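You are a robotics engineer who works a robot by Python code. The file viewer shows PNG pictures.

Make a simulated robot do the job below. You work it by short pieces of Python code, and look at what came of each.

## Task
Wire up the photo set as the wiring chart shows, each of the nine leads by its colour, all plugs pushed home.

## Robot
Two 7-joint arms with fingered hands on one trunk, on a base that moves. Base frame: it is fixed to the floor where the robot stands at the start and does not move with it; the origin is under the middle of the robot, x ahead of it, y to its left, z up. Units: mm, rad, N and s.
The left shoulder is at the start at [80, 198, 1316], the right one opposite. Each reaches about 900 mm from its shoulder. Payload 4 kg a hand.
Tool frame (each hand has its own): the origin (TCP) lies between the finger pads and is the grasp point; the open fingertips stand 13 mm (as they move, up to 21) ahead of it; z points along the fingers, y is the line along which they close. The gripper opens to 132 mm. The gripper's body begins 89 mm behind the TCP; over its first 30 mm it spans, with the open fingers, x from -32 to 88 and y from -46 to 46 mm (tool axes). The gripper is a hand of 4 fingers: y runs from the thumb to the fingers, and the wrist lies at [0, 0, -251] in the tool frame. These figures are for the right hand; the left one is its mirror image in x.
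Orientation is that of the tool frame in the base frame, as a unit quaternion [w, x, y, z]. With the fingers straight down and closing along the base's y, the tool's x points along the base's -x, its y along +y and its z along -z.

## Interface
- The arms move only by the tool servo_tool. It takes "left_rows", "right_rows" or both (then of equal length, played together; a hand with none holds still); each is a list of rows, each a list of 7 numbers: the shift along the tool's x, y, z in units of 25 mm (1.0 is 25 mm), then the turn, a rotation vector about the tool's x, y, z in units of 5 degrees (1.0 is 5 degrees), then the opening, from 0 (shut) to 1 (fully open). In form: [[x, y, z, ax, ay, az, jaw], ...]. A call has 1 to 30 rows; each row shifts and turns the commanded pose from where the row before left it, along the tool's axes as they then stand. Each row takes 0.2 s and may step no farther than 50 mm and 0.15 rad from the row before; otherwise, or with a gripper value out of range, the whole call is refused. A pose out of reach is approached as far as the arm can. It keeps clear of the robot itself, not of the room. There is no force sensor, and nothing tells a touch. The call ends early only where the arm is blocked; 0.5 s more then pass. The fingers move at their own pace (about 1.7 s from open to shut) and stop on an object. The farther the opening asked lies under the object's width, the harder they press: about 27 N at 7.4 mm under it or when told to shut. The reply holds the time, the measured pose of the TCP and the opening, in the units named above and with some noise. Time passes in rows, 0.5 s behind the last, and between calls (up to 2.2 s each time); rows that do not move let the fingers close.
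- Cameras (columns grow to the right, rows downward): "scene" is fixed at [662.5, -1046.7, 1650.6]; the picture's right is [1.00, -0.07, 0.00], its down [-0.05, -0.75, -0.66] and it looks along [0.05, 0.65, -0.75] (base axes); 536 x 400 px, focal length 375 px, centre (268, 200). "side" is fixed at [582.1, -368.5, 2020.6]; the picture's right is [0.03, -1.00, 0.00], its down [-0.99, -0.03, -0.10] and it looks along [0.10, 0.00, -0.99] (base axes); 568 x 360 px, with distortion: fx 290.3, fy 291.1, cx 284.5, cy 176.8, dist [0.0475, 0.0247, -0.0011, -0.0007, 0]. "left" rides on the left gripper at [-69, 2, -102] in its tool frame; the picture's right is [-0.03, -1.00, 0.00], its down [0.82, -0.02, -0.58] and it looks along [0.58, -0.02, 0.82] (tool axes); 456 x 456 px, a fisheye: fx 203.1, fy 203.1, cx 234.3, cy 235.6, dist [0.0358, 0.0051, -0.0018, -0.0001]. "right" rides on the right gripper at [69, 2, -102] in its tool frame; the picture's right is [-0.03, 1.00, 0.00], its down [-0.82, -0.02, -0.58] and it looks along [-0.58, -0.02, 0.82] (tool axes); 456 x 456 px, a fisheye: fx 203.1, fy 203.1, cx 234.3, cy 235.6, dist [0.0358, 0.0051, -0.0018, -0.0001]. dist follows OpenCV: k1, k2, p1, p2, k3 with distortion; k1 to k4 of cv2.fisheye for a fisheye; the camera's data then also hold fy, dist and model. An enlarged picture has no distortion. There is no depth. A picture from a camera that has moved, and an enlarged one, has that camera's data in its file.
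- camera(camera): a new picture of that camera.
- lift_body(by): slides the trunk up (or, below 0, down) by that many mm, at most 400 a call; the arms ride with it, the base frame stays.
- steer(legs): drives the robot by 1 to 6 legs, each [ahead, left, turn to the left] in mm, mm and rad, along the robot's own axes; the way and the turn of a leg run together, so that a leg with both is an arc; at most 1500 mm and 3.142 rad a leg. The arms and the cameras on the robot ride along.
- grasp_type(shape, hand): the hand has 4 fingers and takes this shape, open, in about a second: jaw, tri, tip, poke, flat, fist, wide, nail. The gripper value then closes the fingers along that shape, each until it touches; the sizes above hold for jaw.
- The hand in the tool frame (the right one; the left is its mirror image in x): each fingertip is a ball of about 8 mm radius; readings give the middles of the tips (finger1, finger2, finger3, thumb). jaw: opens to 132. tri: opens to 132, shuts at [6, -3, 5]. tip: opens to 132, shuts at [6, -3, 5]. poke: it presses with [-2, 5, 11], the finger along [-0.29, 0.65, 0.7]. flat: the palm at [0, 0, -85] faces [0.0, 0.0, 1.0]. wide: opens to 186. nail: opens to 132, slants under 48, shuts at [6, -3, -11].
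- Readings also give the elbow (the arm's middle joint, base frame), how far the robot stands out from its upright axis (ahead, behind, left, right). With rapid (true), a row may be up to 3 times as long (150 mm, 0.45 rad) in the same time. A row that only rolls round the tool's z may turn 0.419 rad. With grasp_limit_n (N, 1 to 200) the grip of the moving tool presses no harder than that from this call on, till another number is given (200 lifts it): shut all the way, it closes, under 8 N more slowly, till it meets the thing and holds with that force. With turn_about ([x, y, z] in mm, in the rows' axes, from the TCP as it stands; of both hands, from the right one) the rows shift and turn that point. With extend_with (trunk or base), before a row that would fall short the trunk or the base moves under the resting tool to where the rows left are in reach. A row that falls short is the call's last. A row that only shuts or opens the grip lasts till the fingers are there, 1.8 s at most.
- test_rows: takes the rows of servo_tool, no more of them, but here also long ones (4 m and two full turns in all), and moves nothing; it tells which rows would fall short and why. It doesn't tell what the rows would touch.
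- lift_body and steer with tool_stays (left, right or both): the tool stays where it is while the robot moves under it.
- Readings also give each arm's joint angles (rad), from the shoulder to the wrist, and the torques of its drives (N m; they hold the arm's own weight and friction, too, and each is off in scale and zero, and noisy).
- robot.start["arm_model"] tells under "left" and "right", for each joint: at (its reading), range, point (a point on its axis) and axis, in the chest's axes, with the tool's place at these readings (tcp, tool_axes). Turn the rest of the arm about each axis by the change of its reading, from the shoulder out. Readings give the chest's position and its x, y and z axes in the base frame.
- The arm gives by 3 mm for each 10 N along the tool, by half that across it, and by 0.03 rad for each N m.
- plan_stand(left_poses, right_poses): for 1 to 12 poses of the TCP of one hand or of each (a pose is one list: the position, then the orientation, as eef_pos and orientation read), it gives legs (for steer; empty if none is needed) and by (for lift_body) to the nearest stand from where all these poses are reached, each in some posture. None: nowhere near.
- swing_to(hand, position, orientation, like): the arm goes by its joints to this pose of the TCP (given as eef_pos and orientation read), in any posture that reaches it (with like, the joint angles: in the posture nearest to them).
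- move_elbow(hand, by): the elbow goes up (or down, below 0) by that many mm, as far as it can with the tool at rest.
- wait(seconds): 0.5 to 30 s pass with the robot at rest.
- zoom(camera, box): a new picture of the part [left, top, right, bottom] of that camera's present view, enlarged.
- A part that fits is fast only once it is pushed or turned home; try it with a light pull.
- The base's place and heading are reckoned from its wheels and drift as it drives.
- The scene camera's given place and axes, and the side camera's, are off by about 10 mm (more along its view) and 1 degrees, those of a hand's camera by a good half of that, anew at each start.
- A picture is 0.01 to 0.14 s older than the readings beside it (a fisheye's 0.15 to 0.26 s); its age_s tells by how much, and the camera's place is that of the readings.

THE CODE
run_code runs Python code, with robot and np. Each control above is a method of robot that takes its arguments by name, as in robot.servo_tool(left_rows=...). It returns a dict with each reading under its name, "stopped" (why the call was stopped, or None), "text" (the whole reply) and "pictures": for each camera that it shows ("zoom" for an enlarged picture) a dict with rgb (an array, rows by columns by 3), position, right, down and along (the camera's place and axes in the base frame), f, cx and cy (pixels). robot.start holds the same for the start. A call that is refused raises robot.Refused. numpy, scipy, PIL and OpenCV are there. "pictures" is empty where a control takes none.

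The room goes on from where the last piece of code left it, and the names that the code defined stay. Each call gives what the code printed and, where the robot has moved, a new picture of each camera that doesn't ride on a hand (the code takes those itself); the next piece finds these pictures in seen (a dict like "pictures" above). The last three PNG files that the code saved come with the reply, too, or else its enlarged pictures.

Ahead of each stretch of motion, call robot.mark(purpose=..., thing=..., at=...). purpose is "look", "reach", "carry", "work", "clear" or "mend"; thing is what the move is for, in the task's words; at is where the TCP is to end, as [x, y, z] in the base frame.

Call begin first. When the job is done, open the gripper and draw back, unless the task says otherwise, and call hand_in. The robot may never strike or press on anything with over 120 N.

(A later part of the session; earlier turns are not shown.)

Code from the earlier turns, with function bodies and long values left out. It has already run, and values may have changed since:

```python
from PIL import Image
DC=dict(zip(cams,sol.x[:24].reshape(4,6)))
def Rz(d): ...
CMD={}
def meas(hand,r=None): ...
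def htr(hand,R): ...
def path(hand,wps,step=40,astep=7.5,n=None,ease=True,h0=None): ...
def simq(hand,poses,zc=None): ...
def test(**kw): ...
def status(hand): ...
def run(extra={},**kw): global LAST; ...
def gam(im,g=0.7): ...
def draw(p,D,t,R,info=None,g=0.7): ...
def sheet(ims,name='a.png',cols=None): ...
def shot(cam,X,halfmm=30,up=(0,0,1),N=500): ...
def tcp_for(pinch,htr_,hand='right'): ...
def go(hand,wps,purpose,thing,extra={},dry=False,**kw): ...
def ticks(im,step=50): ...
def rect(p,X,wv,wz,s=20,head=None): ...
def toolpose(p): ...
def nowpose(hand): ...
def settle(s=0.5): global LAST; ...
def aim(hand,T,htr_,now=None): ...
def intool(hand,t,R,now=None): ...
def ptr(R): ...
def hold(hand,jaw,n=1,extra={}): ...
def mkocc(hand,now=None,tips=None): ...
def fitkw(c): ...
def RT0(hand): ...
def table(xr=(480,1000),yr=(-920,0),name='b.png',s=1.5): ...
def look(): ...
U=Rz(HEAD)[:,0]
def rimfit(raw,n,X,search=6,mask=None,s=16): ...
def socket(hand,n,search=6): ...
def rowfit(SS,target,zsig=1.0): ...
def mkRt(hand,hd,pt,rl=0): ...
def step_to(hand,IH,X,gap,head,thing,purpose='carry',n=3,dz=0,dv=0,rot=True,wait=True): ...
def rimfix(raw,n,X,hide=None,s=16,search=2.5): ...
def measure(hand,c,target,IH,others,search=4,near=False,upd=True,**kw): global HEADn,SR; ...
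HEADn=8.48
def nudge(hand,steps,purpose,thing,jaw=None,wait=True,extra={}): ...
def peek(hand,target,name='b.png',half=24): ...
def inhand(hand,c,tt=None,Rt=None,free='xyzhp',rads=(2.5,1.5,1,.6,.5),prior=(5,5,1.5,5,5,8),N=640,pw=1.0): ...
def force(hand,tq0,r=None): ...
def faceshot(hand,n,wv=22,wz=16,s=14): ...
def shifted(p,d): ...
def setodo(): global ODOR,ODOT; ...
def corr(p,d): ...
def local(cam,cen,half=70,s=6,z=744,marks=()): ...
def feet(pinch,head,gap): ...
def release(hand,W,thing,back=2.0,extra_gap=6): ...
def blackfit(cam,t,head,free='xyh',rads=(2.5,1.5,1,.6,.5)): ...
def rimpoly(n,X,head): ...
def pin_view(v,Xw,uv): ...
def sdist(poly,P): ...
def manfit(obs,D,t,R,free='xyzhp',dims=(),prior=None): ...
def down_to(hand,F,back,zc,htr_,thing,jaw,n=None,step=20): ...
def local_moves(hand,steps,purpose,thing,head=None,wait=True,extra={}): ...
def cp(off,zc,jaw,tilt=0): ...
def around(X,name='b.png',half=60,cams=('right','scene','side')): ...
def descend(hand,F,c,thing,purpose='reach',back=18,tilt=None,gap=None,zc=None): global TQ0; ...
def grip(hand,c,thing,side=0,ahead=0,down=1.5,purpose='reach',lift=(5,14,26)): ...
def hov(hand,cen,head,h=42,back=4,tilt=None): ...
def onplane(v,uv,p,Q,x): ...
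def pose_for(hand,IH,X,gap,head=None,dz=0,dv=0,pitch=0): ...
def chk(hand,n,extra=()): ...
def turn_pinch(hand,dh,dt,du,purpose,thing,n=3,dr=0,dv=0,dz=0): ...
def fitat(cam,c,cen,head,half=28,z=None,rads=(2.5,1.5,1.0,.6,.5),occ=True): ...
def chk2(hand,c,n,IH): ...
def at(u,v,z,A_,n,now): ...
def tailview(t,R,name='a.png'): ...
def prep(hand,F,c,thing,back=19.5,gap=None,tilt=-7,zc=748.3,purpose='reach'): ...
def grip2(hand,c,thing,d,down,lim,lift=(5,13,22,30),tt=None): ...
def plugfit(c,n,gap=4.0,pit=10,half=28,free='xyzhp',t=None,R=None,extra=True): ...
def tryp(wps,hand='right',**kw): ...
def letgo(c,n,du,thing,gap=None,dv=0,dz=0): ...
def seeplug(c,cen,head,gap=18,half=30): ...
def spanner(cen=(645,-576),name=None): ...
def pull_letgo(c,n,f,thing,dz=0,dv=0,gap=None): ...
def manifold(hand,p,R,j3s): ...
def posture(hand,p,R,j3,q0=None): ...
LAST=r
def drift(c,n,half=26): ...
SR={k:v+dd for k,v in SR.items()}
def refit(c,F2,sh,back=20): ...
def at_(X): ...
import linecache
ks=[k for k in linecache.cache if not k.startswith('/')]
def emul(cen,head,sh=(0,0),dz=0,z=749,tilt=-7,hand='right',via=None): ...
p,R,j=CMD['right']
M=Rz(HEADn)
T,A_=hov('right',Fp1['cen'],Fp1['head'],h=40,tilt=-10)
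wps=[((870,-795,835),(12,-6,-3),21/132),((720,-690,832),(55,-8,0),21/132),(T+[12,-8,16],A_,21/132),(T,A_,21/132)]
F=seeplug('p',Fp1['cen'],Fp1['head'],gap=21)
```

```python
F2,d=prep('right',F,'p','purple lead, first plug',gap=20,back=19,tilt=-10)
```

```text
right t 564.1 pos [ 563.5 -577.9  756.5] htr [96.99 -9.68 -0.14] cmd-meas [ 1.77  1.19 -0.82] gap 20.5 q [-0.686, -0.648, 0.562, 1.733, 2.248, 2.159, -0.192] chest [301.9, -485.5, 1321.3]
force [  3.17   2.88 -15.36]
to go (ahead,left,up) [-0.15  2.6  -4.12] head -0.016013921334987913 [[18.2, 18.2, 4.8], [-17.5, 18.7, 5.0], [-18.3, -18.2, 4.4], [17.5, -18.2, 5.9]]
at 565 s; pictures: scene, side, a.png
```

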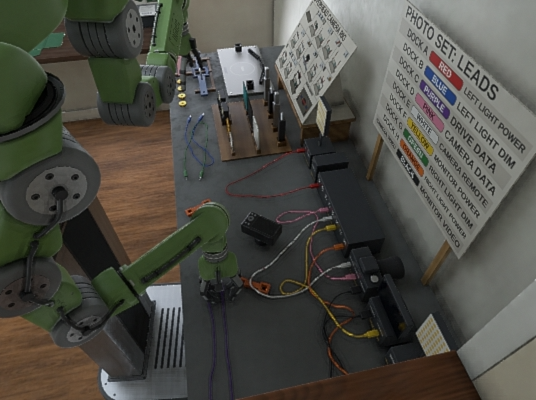

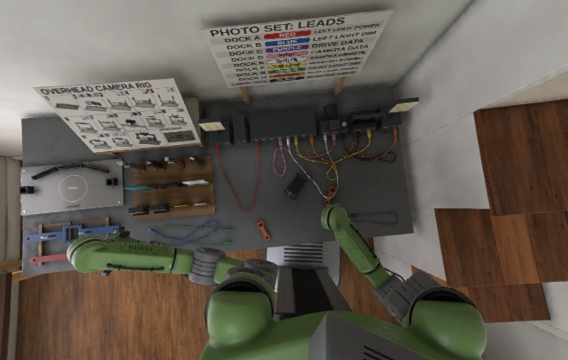

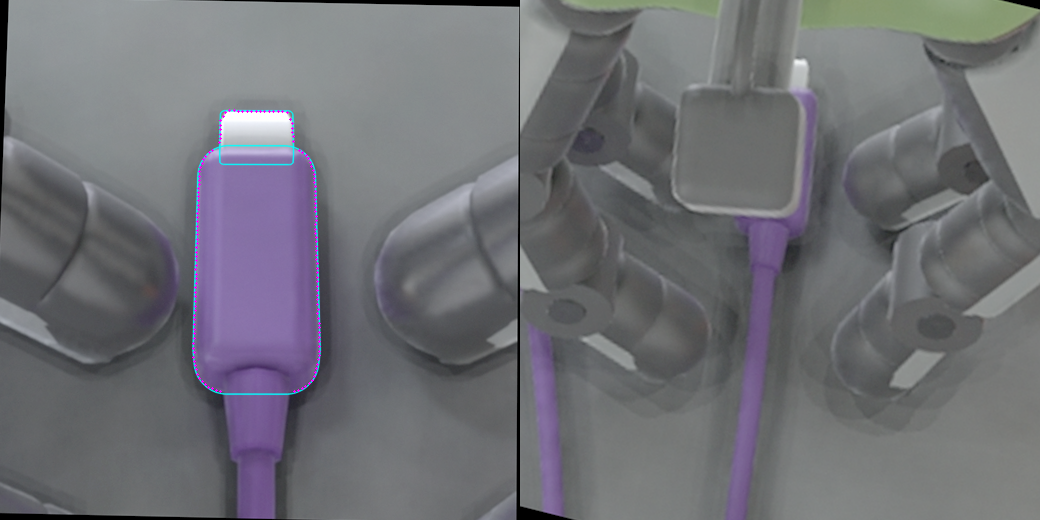

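```python
IH=grip2('right','p','purple lead, first plug',d,-0.9,5,lift=(4,10,16,20))
FB=fitat('right','p',Fp2['cen'],Fp2['head'],rads=(2,1.2,.8,.5)); print(FB['cen'],FB['head'],FB['inf']['rms'],FB['inf']['n'])
FS=fitat('scene','p',Fp2['cen'],Fp2['head'],rads=(2,1.2,.8,.5)); print(FS['cen'],FS['head'],FS['inf']['rms'])
sheet([draw(f_['v'],f_['D'],f_['t'],f_['R'],f_['inf'],0.6) for f_ in (FB,FS)],'b.png')
```

```text
right t 565.8 pos [ 561.9 -577.9  757.9] htr [96.89 -9.69 -0.31] cmd-meas [ 0.81  0.72 -1.32] gap 18.6 q [-0.698, -0.654, 0.562, 1.744, 2.244, 2.161, -0.182] chest [302.5, -484.9, 1321.3]
force [ 0.48  3.41 -9.96]
right t 567.3 pos [ 560.7 -576.8  757.4] htr [96.99 -9.68 -0.14] cmd-meas [ 2.01 -0.38 -0.82] gap 3.0 q [-0.698, -0.654, 0.56, 1.742, 2.246, 2.159, -0.18] chest [302.5, -484.6, 1321.3]
force [ 0.07  0.67 -9.11] [[18.2, 6.3, 3.5], [-18.5, 11.6, 5.7], [-17.6, -13.2, 5.4], [17.5, -5.8, 4.4]]
right t 569.0 pos [ 561.6 -577.6  774.4] htr [ 97.   -10.     0.04] cmd-meas [1.11 0.42 2.18] gap 3.0 q [-0.702, -0.682, 0.613, 1.763, 2.192, 2.241, -0.234] chest [302.8, -484.7, 1321.3]
[[18.2, 6.3, 3.5], [-18.5, 11.6, 5.7], [-17.6, -12.1, 5.0], [18.8, -6.0, 4.1]]
in hand [-37.03  -0.17   7.35] hpr [-0.07 10.74  0.02] sd [0.37 0.06 0.58 0.23 1.15] rms 0.07 95
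[ 513.68 -569.6   744.83] 108.8812320642291 0.12410602979831342 71
[ 515.66 -570.58  744.83] 109.59491247998363 0.10307732478100114
at 569 s; pictures: scene, side, a.png, b.png
```

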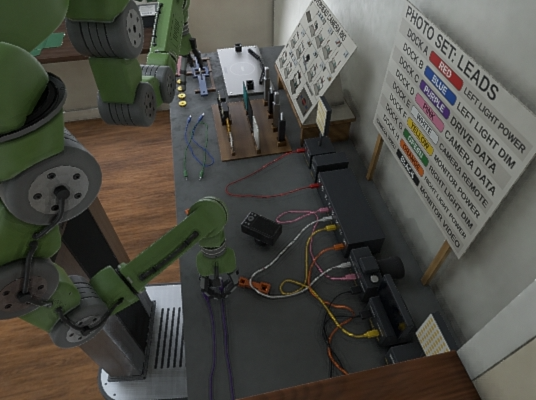

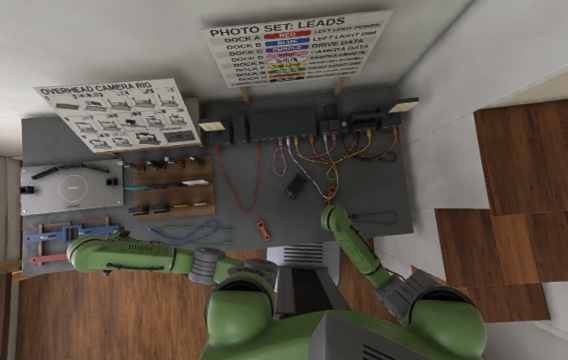

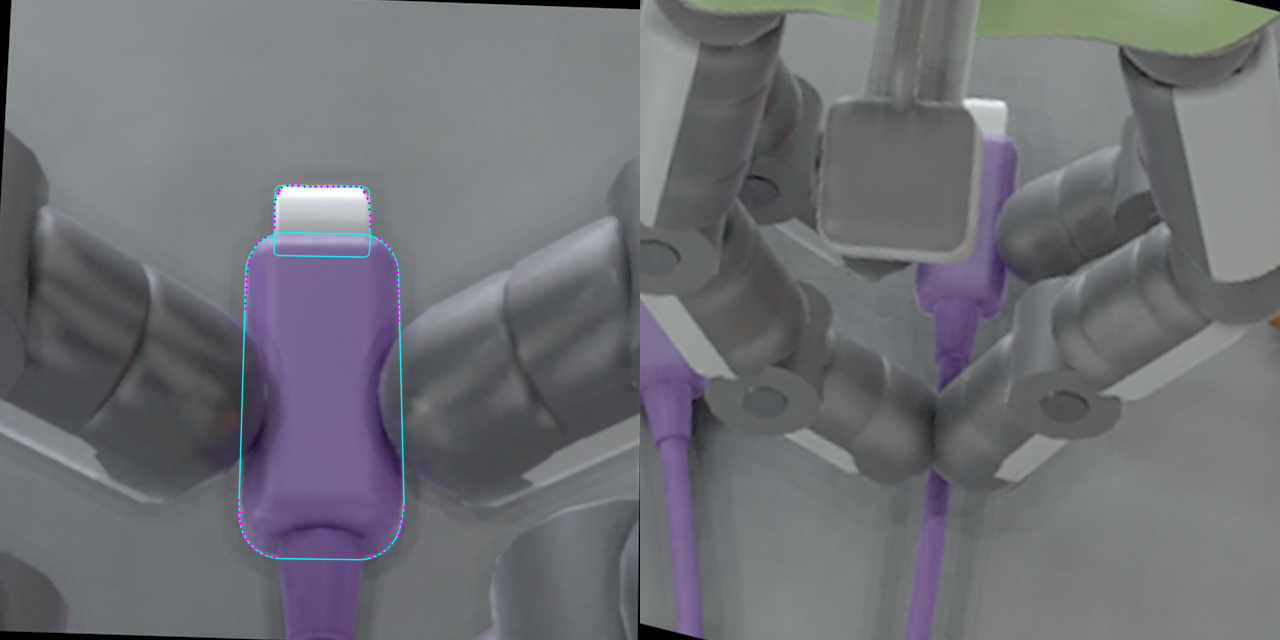

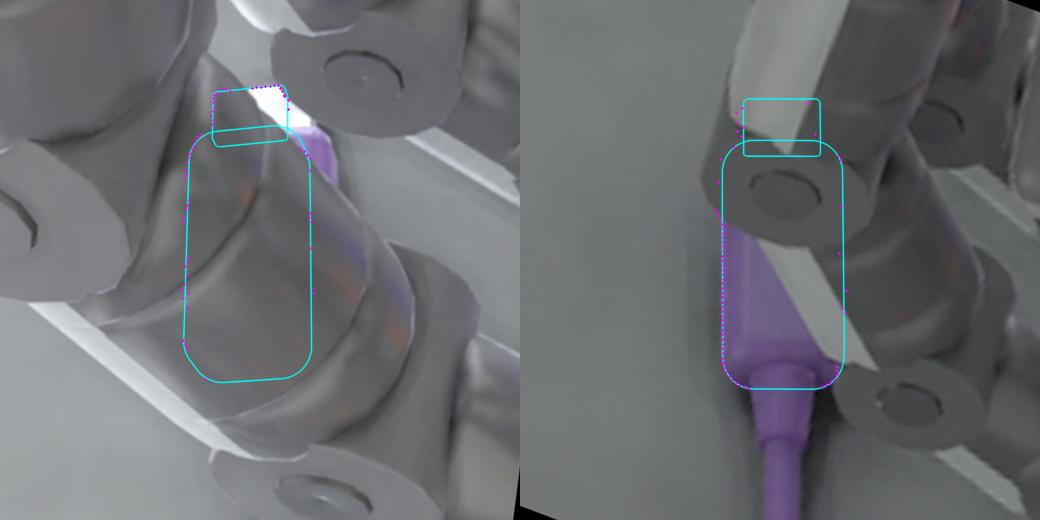

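```python
hd2=109.2; tB=np.array([516.4,-570.4,744.83])+Rz(hd2)[:,0]*14
Rp=Rz(hd2); Q=Rp@IH['Rt'].T; Tt=tB+[0,0,9.65+4.5]-Q@IH['tt']; At=htr('right',Q); print(Tt,At)
T,A_=aim('right',Tt,At)
ok=go('right',[(T+[8,2,3],A_,0),(T,A_,0)],'work','purple lead, first plug: seat it in the fingers',step=16,astep=5); settle()
I=inhand('right','p',IH['tt'],IH['Rt'],rads=(1.2,.7,.5,.4),prior=(5,5,1,5,2,4),pw=0.01); print(Rz(hd2).T@(I['t']-tB),ptr(I['R']))
v=I['v']; im=draw(v,I['D'],tB,Rz(hd2),None,0.6)
vs=shot('scene',tB+Rz(hd2)@[-20,0,5],30,(0,0,1),N=640); vd=shot('side',tB+Rz(hd2)@[-14,0,5],30,(1,0,0),N=640)
sheet([im,gam(vs['rgb'],0.5),gam(vd['rgb'],0.6)],'a.png')
```

```text
[ 523.19 -590.29  773.11] [109.26 -10.74  -0.  ]
right t 570.3 pos [ 522.7 -593.1  773.1] htr [109.11 -10.92  -0.3 ] cmd-meas [1.49 1.14 1.21] gap 3.0 q [-0.817, -0.813, 0.572, 1.881, 2.232, 2.136, -0.262] chest [302.6, -484.9, 1321.3]
in hand [-36.75  -0.16   7.07] hpr [-0.02 10.89  0.01] sd [0.36 0.09 0.54 0.33 1.71] rms 0.053 88
[-2.24  0.17 14.94] [109.17   0.06  -0.21]
at 571 s; pictures: scene, side, a.png
```

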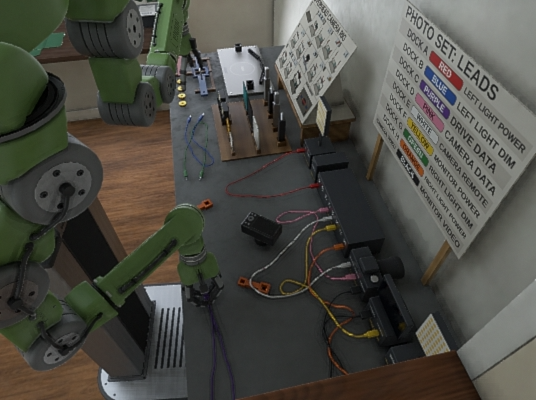

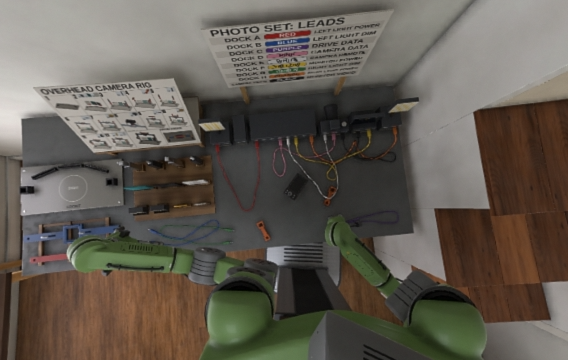

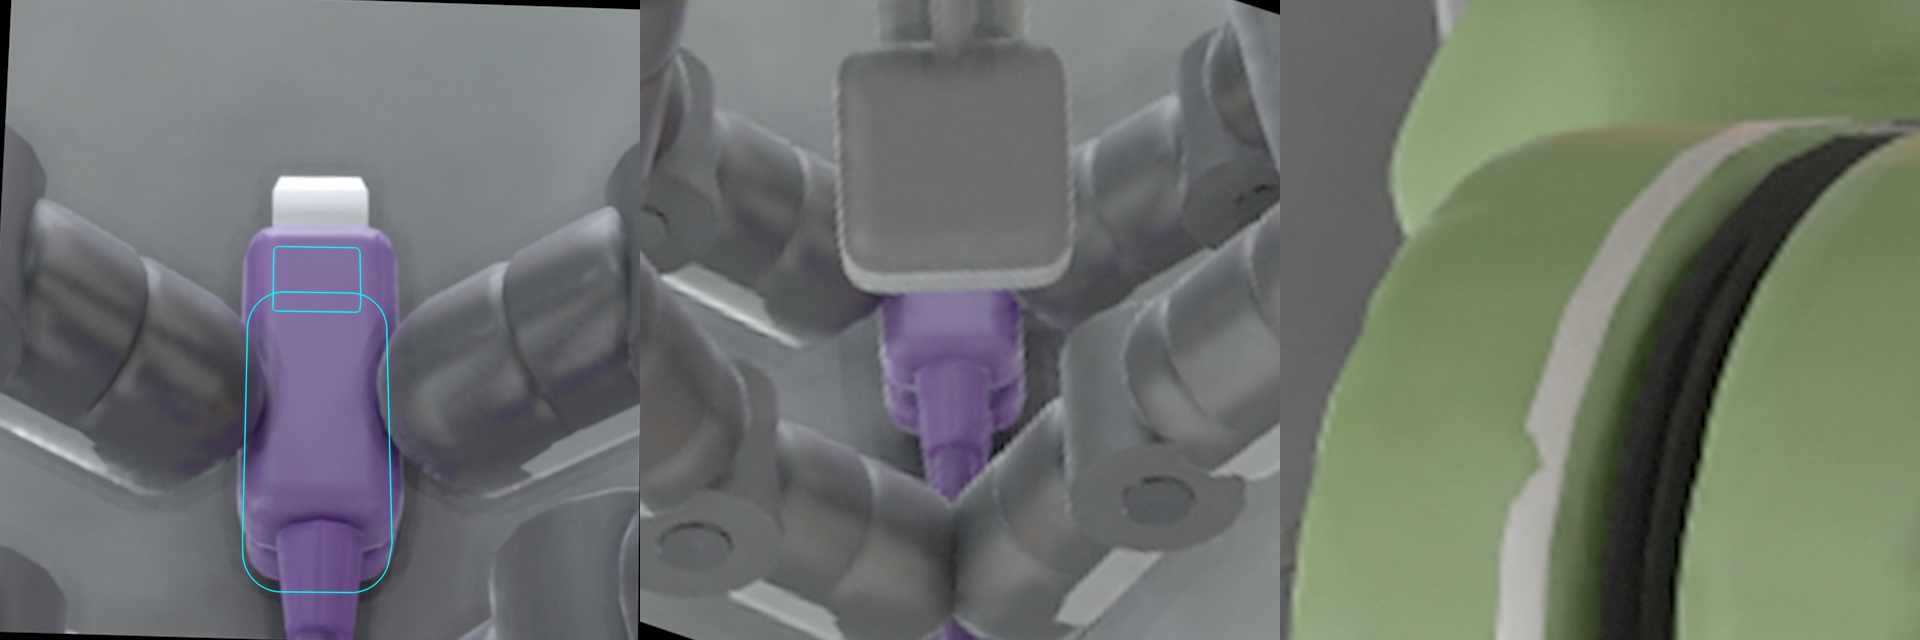

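```python
TQ0=np.array(LAST['right_joint torques'])
local_moves('right',[(1.5,0,-3),(1.5,0,-5.5),(1.5,0,-7.5)],'work','purple lead, first plug: seat it in the fingers')
def seat(I0):
    print('force',force('right',TQ0),LAST['right_fingertips'])
    I=inhand('right','p',I0['tt'],I0['Rt'],rads=(2,1.2,.7,.5,.4),prior=(5,5,3,5,4,4),pw=0.01)
    pz=I['tt']+I['Rt']@[-19,0,0]; print('axis at pinch (tool)',pz,'world z',I['t'][2],ptr(I['R']))
    sheet([draw(I['v'],I['D'],I['t'],I['R'],I['inf'],0.6),gam(shot('scene',I['t']+I['R']@[-20,0,0],30,(0,0,1),N=640)['rgb'],0.5)],'a.png'); return I
print(I['tt']+I['Rt']@[-19,0,0])
I1=seat(I)
```

```text
right t 572.4 pos [ 522.  -591.8  766.7] htr [109.11 -10.76  -0.33] cmd-meas [1.69 1.25 0.11] gap 3.0 q [-0.827, -0.799, 0.559, 1.869, 2.246, 2.119, -0.237] chest [302.6, -484.9, 1321.3]
[-18.1   -0.15  10.66]
force [ 0.43  0.45 -2.92] [[18.2, 6.3, 3.5], [-18.5, 11.6, 5.7], [-17.6, -12.1, 5.0], [18.8, -6.0, 4.1]]
in hand [-35.25  -0.17   6.8 ] hpr [ 0.05 12.21 -0.01] sd [0.47 0.11 0.95 0.37 3.11] rms 0.072 76
axis at pinch (tool) [-16.68  -0.19  10.81] world z 753.2289769021157 [109.25   1.38  -0.28]
at 572 s; pictures: scene, side, a.png
```

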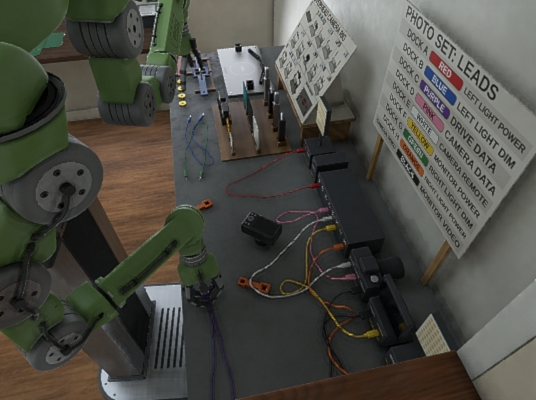

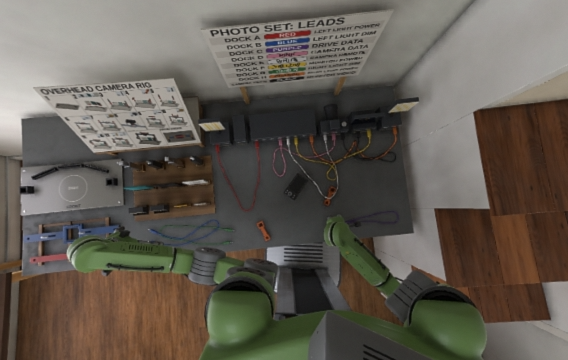

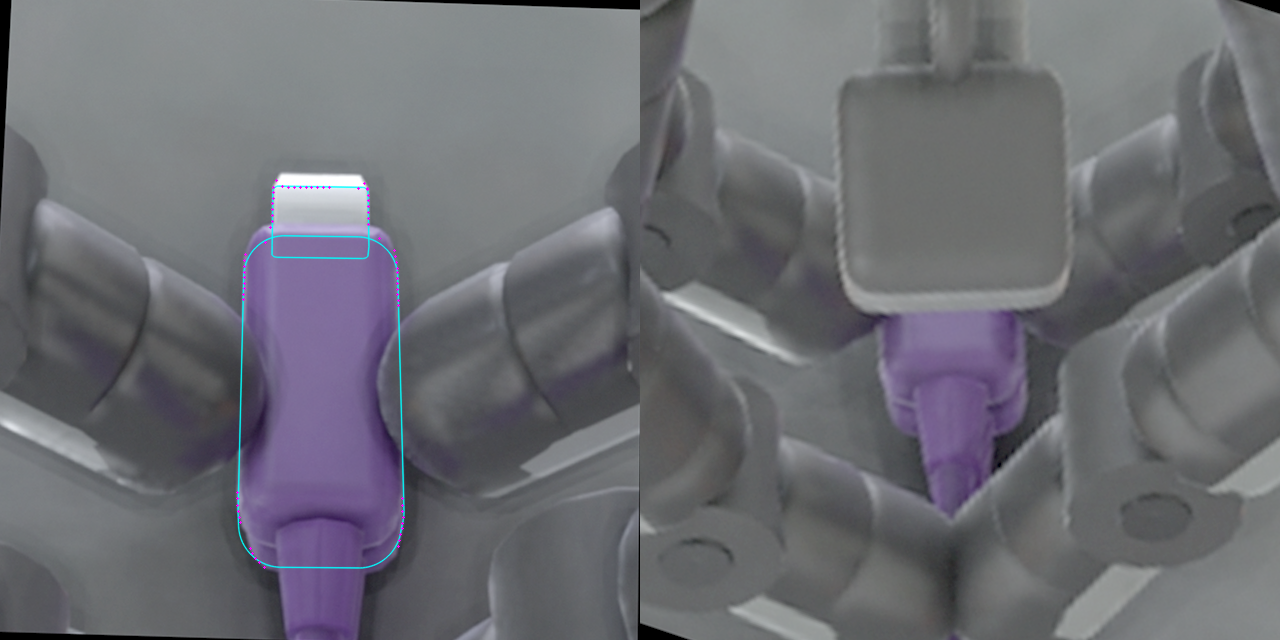

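```python
local_moves('right',[(0,0,-1.5),(0,0,-3)],'work','purple lead, first plug: seat it in the fingers')
I1=seat(I)
```

```text
right t 573.7 pos [ 522.9 -592.1  764.8] htr [109.26 -10.69  -0.41] cmd-meas [ 0.79  1.55 -0.99] gap 3.1 q [-0.824, -0.794, 0.55, 1.864, 2.255, 2.105, -0.232] chest [302.1, -484.9, 1321.3]
force [ 0.73  0.25 -7.68] [[18.2, 6.3, 3.5], [-18.5, 11.6, 5.7], [-17.6, -12.1, 5.0], [18.8, -6.0, 4.1]]
in hand [-34.83   0.01   4.78] hpr [ 0.13 13.04 -0.02] sd [0.46 0.1  1.01 0.4  3.47] rms 0.082 81
axis at pinch (tool) [-16.32  -0.03   9.07] world z 753.288739619549 [109.34   2.34  -0.44]
at 574 s; pictures: scene, side, a.png
```

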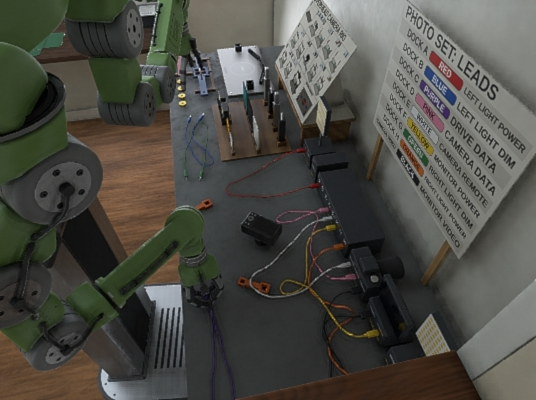

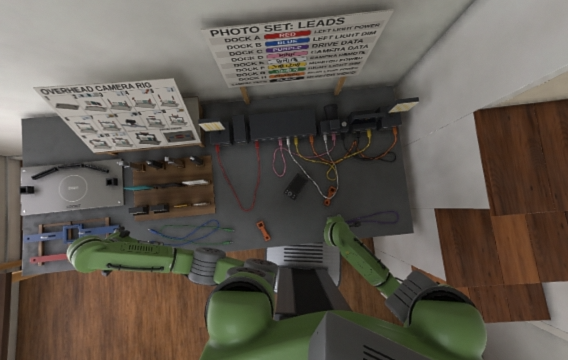

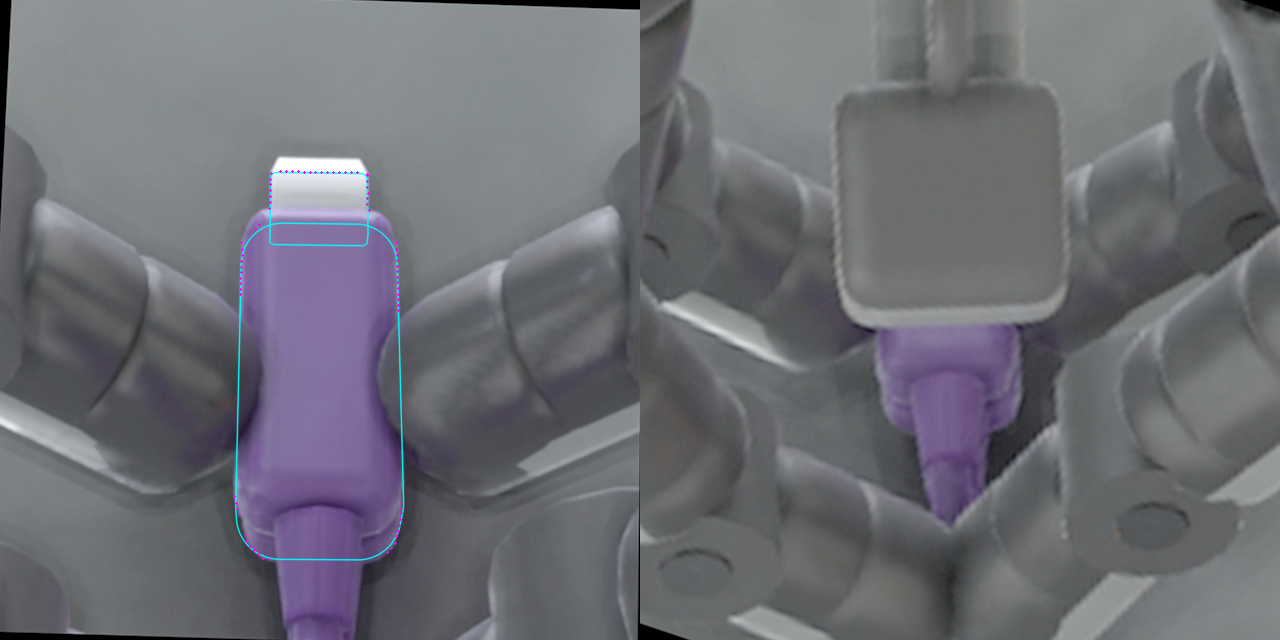

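```python
local_moves('right',[(0,0,-1.0),(0,0,-2.0)],'work','purple lead, first plug: seat it in the fingers')
I1=seat(I); imA=Image.open('a.png').copy(); imA.save('b.png')
```

```text
right t 575.0 pos [ 521.9 -591.1  761.6] htr [109.1  -10.69  -0.43] cmd-meas [1.79 0.55 0.21] gap 3.1 q [-0.827, -0.792, 0.543, 1.864, 2.26, 2.094, -0.222] chest [302.3, -484.7, 1321.3]
force [  1.33   0.95 -11.14] [[18.2, 6.3, 3.5], [-18.5, 11.6, 5.7], [-17.6, -12.1, 5.0], [18.8, -6.0, 4.1]]
in hand [-34.4   -0.14   3.22] hpr [ 0.5  12.42 -0.11] sd [0.49 0.1  0.8  0.42 3.08] rms 0.086 82
axis at pinch (tool) [-15.85  -0.3    7.31] world z 752.7965187972143 [109.68   1.79  -0.52]
at 575 s; pictures: scene, side, a.png, b.png
```

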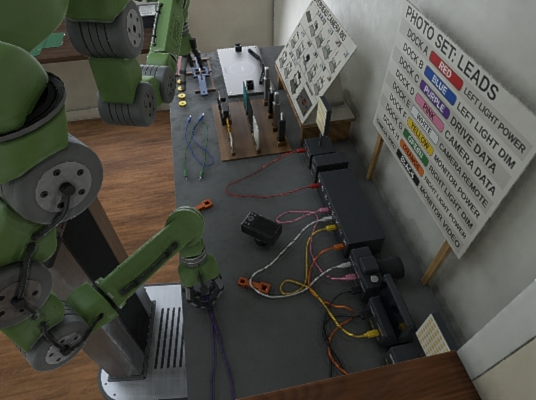

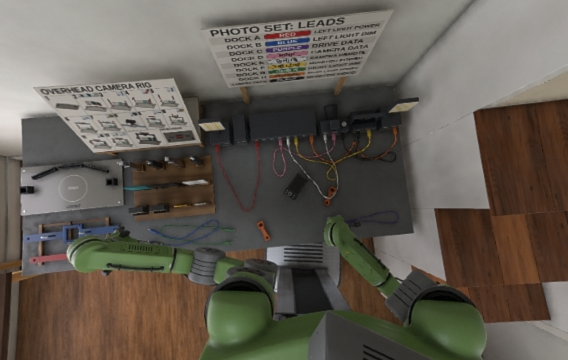

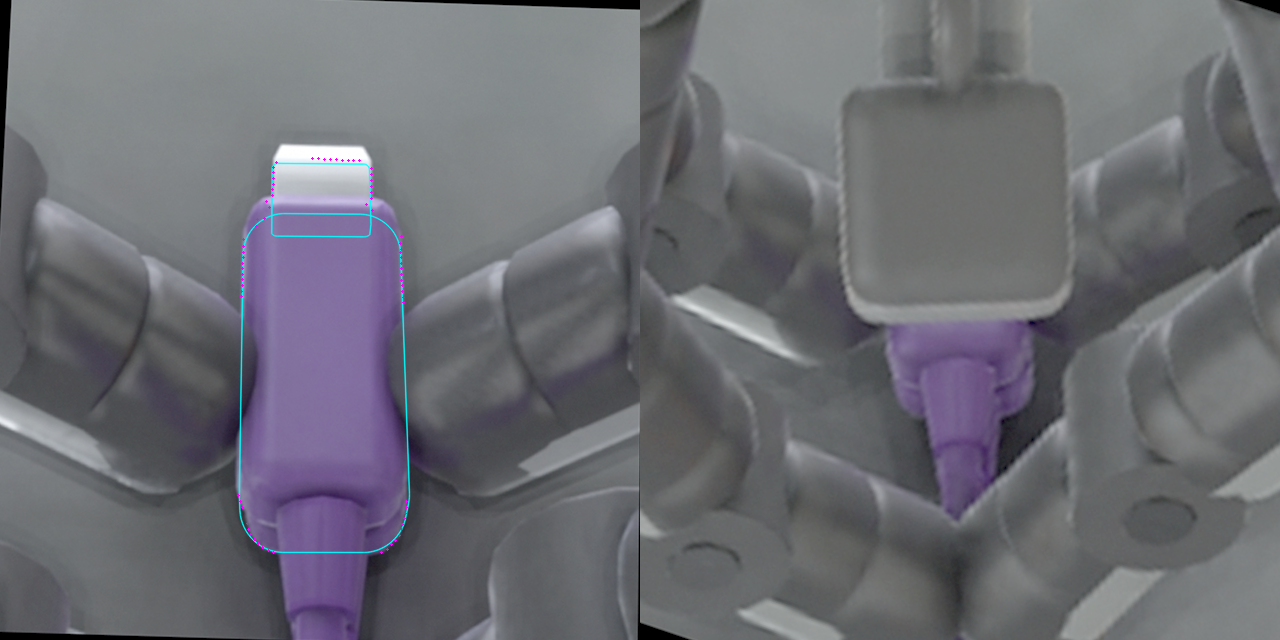

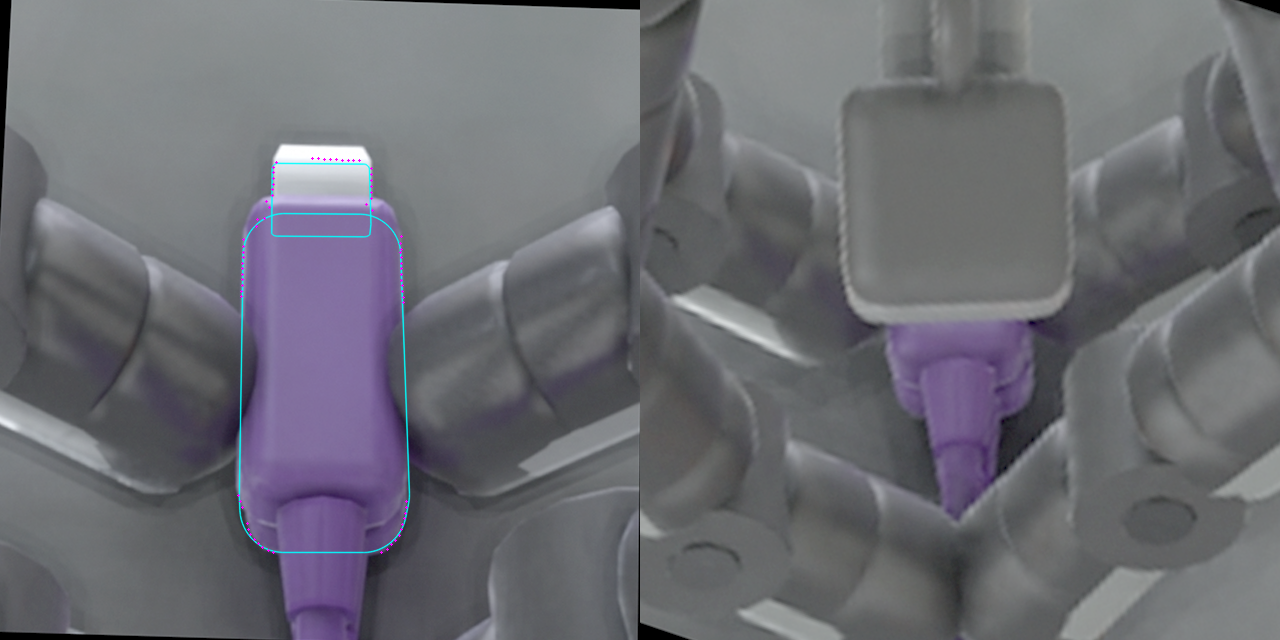

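```python
local_moves('right',[(0,0,0.5),(0,0,1.0),(0,0,1.5)],'work','purple lead, first plug: seat it in the fingers',extra=dict(grasp_limit_n=19),wait=False); print(LAST['right_fingertips'])
local_moves('right',[(0,0,5),(2,0,13),(6,-2,23),(10,-5,32)],'carry','purple lead, plug to dock C')
I0=dict(tt=np.array([-36.5,0,3.6]),Rt=I['Rt']); IH=seat(I0)
```

```text
right t 575.9 pos [ 521.7 -591.3  761.8] htr [109.11 -10.76  -0.33] cmd-meas [1.99 0.75 1.51] gap 3.1 q [-0.829, -0.792, 0.546, 1.862, 2.257, 2.101, -0.225] chest [302.7, -484.8, 1321.2]
[[18.4, 4.7, 4.2], [-17.9, 11.0, 4.2], [-18.2, -11.8, 4.1], [17.7, -5.1, 3.5]]
right t 577.5 pos [ 524.2 -578.9  794.4] htr [109.11 -10.76  -0.33] cmd-meas [ 0.91 -0.56  0.91] gap 2.9 q [-0.869, -0.815, 0.642, 1.881, 2.161, 2.258, -0.297] chest [302.7, -484.8, 1321.3]
force [ 0.86  0.76 -3.96] [[18.4, 4.7, 4.2], [-17.9, 11.0, 4.2], [-18.2, -11.8, 4.1], [17.7, -5.1, 3.5]]
in hand [-36.47  -0.24   3.03] hpr [-0.21 13.08  0.04] sd [0.49 0.09 0.63 0.39 2.9 ] rms 0.06 90
axis at pinch (tool) [-17.96  -0.17   7.33] world z 785.1501077195085 [108.95   2.36  -0.36]
at 578 s; pictures: scene, side, a.png
```

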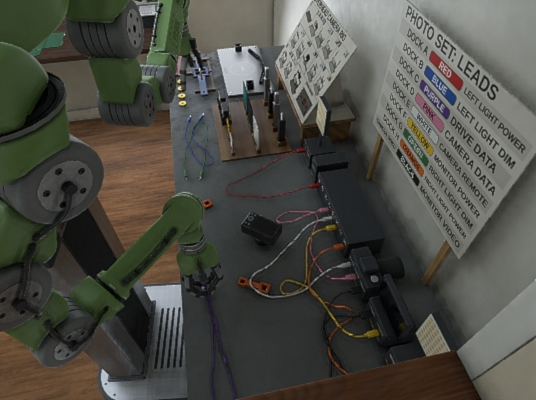

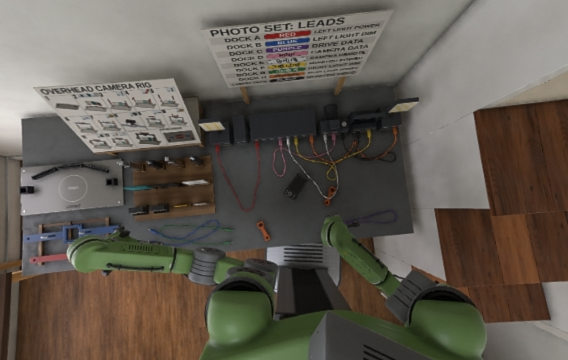

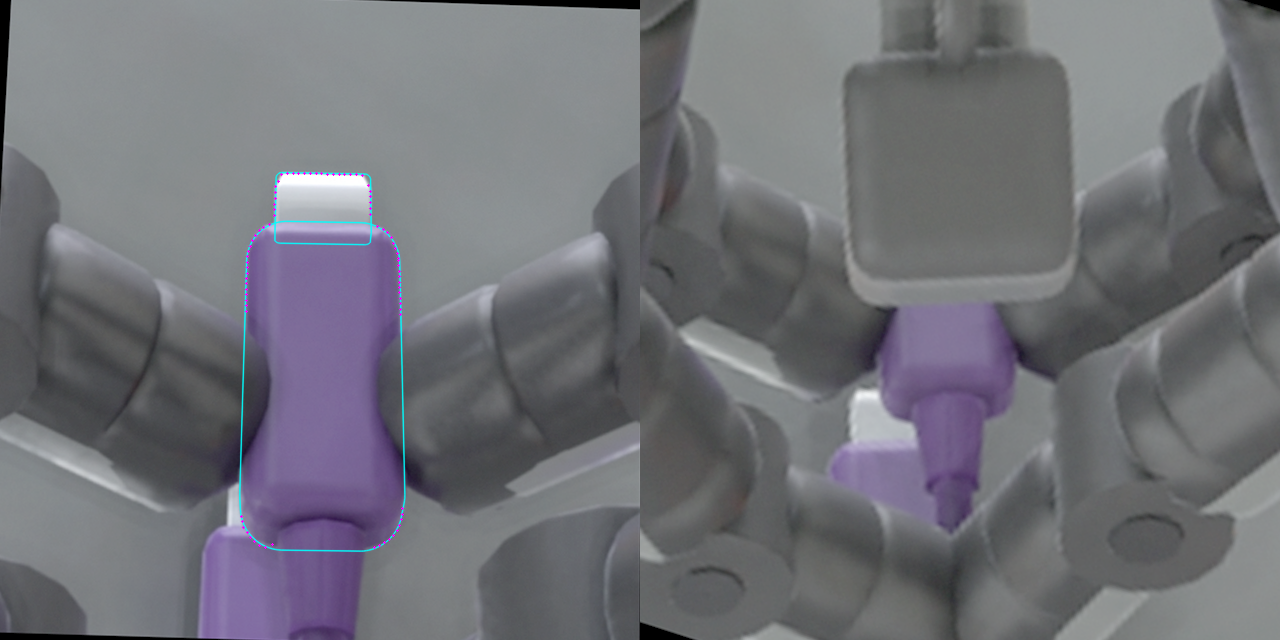

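```python
ok=go('right',[((548,-490,835),(95,-12,0),0)],'carry','purple lead, plug to dock C',step=35)
p0=CMD['right'][0]; robot.mark(purpose='carry',thing='purple lead, plug to dock C',at=[float(x) for x in p0+[10,170,0]])
r=robot.steer(legs=[[12,170,0]]); LAST=r; print(r['stopped'])
CMD['right'][:2]=meas('right'); CMD['left'][:2]=meas('left'); status('right'); print(LAST['robot x, y, heading'])
ok=go('right',[((565,-200,828),(85,-12,0),0),((625,-150,826),(60,-12,0),0)],'carry','purple lead, plug to dock C',step=35)
table((420,1000),(-930,0),'b.png',1.5)
```

```text
right t 578.9 pos [ 546.2 -492.4  833.2] htr [ 94.91 -12.21  -0.62] cmd-meas [1.8 2.4 1.8] gap 2.9 q [-0.993, -0.607, 0.878, 1.576, 1.869, 2.67, -0.255] chest [303.8, -484.9, 1321.6]
None
right t 581.1 pos [ 557.3 -323.2  833.9] htr [ 94.73 -12.14  -0.72] cmd-meas [0. 0. 0.] gap 2.9 q [-0.991, -0.609, 0.876, 1.58, 1.871, 2.667, -0.255] chest [313.2, -314.8, 1320.3]
[311.4, -316.9, 0.007]
right t 583.8 pos [ 625.7 -150.6  826.5] htr [ 60.11 -12.07   0.22] cmd-meas [-0.7  0.6 -0.5] gap 2.9 q [-0.997, 0.255, 0.412, 1.091, 2.094, 2.574, 0.485] chest [312.1, -315.2, 1324.9]
at 584 s; pictures: scene, side, b.png
```

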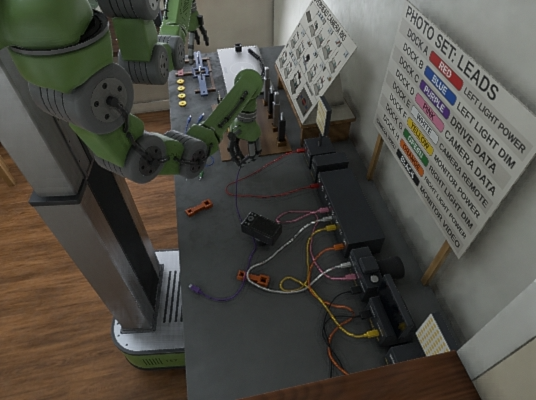

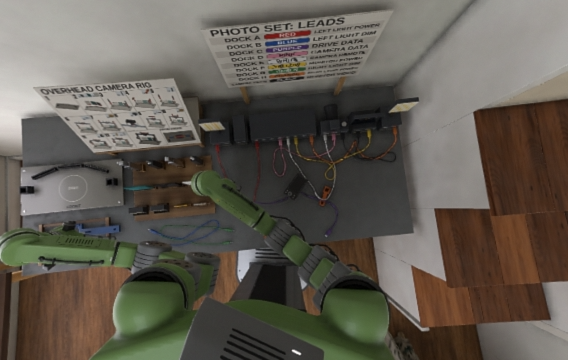

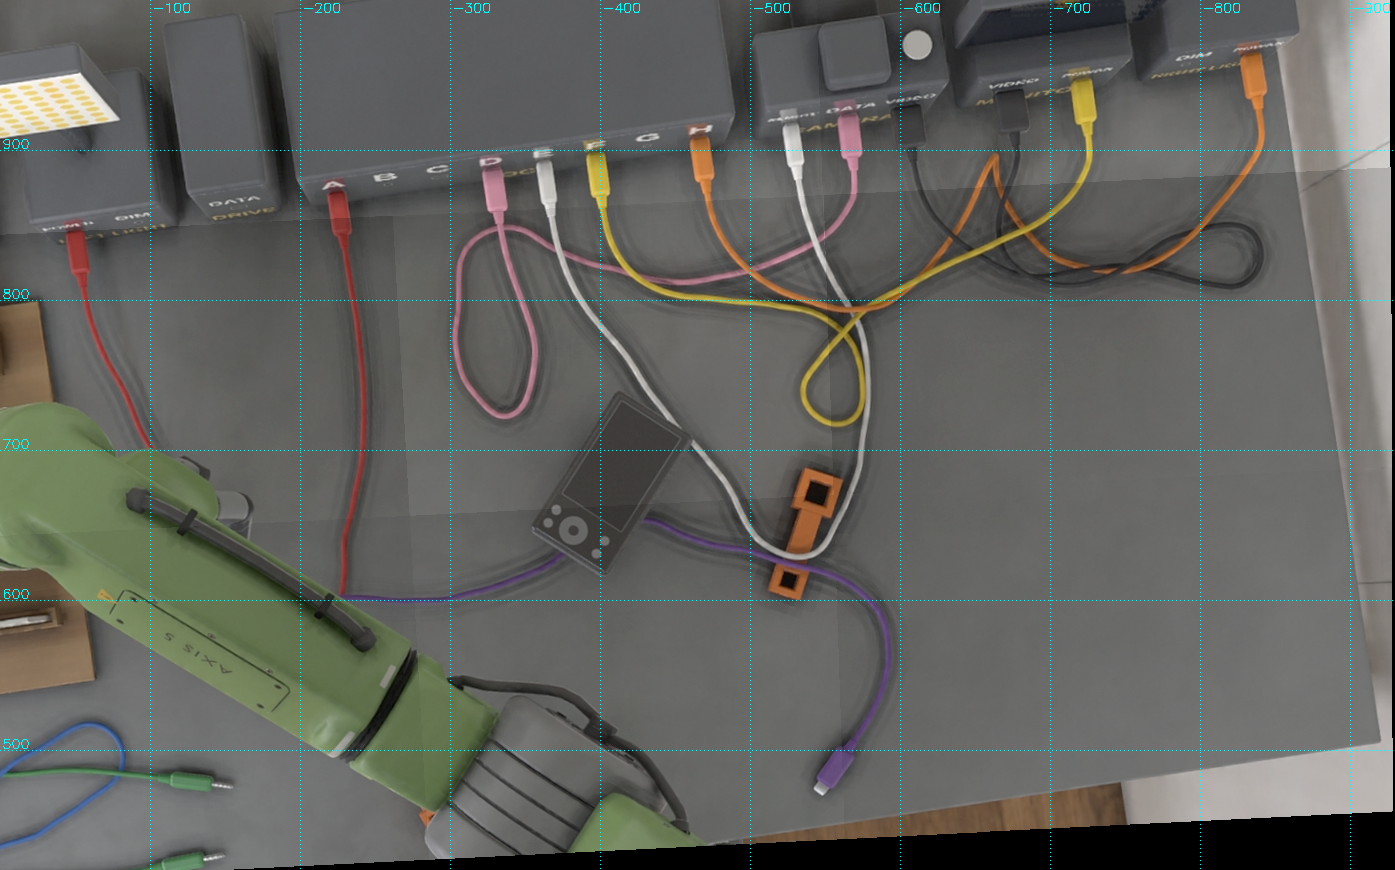

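```python
_=spanner((645,-545))
T,A_=pose_for('right',IH,SR['C'],19); print(T,A_)
wps=[((700,-195,824),(40,-12,0),0),((775,-265,816),(17,-12,0),0),(T+[-4,2,16],A_,0),(T,A_,0)]
ok=go('right',wps,'carry','purple lead, plug to dock C',step=28); settle()
I=measure('right','p','C',IH,['B'],search=6,rads=(1.2,.7,.5,.4),prior=(5,5,1,5,2,4),pw=0.01)
_=spanner((645,-545))
```

```text
spanner [ 647.29 -539.  ] -18.367697292954627 30231
[ 817.92 -302.44  786.21] [  8.66 -13.08   0.01]
right t 586.4 pos [ 816.  -302.3  786. ] htr [  8.64 -13.14  -0.16] cmd-meas [ 1.92 -0.14  0.21] gap 2.9 q [-0.421, 0.571, 0.073, 0.937, 2.393, 2.258, 1.045] chest [314.2, -316.3, 1318.5]
in hand [-36.09  -0.18   2.63] hpr [-0.2  12.84  0.04] sd [0.34 0.08 0.48 0.42 1.75] rms 0.039 89
[('C', 0.9, [11.0, 5.21]), ('B', 0.91, [6.01, 6.02])]
row [ 875.11 -294.07  775.  ] head 8.45 roll 0.0 sd [0.42 0.07 0.51 0.36 0.2 ] res [0.0, 0.0]
socket-tip (u,v,z) [18.67 -1.39  0.6 ] plug hpr [ 0.02 -0.14 -0.1 ] hand [  8.64 -12.98  -0.09]
spanner [ 647.19 -538.96] -18.300412384254894 30124
at 587 s; pictures: scene, side, a.png
```

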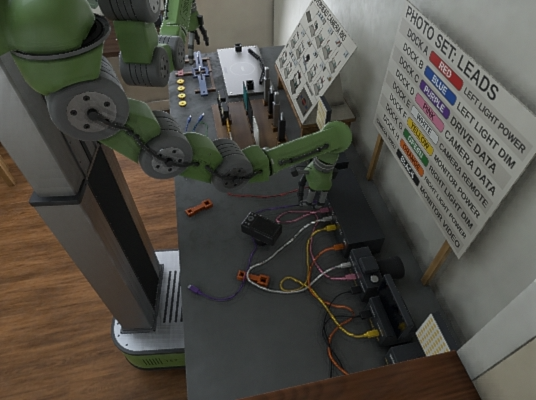

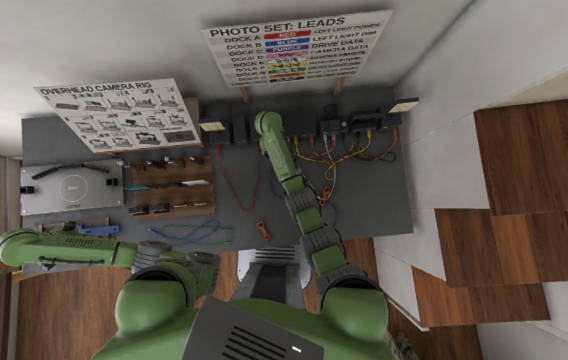

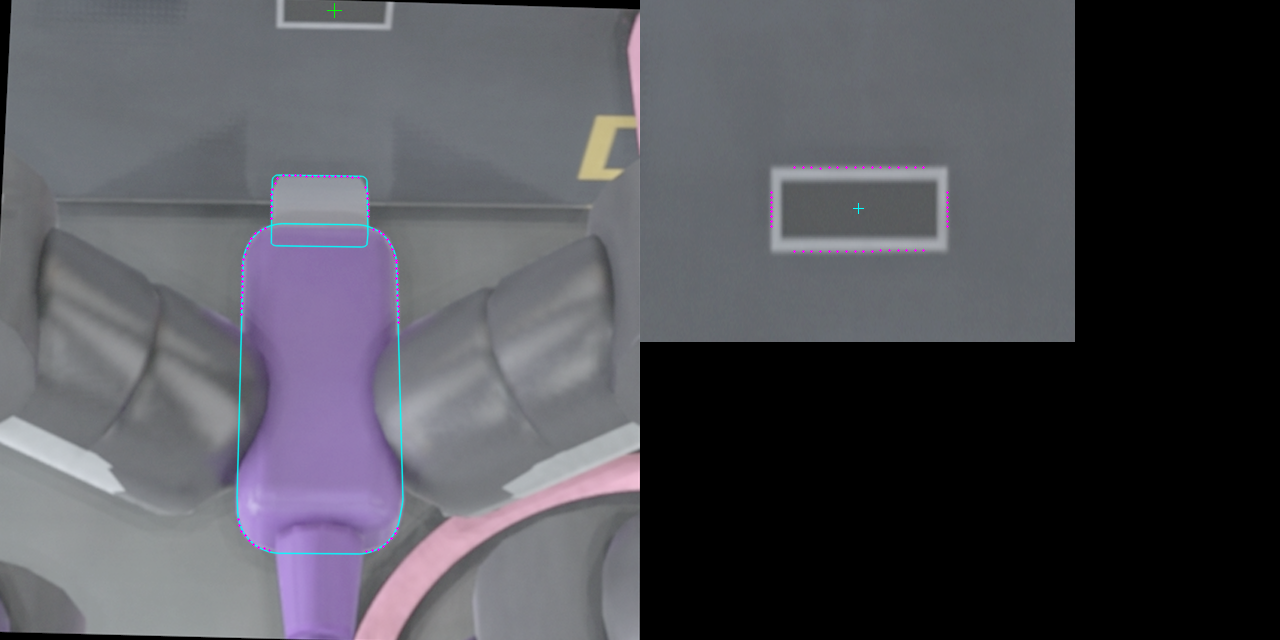

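```python
step_to('right',I,SR['C'],4,HEADn,'purple lead, plug to dock C',dz=0.3)
I=measure('right','p','C',I,['B'],near=True,rads=(1.2,.7,.5,.4),prior=(5,5,1,5,2,4),pw=0.01)
def refl(n,wv=10,wz=12,s=32):
    v=shot('right',SR[n]+[0,0,1],15,U,N=16); raw=corr(v['raw'],DC['right']); im=rect(raw,SR[n],wv,wz,s).astype(float)
    g=im.mean(2); m=np.median(g[:g.shape[0]//3]); out=np.clip((g-m)*7+128,0,255).astype(np.uint8)
    d=SR[n]-raw['position']; d=d@Rz(HEADn); print('ray dz/du',d[2]/d[0])
    return ticks(np.dstack([out]*3).copy(),64),ticks(gam(im.astype(np.uint8),0.5),64)
sheet(list(refl('C')),'b.png')
```

```text
moved by [14.69  0.78  0.8 ] to htr [  8.66 -12.94   0.11]
in hand [-36.16  -0.18   2.78] hpr [-0.18 12.81  0.03] sd [0.35 0.08 0.5  0.42 1.77] rms 0.045 89
[('C', 1, [10.84, 5.12])]
row [ 874.31 -293.31  775.  ] head 8.45 roll 0.0 sd [0.69 0.09 1.   1.   0.2 ] res [0.0]
socket-tip (u,v,z) [ 2.98 -0.12  0.23] plug hpr [ 0.04 -0.22 -0.05] hand [  8.66 -13.03  -0.04]
ray dz/du -1.4555283640886452
at 589 s; pictures: scene, side, a.png, b.png
```

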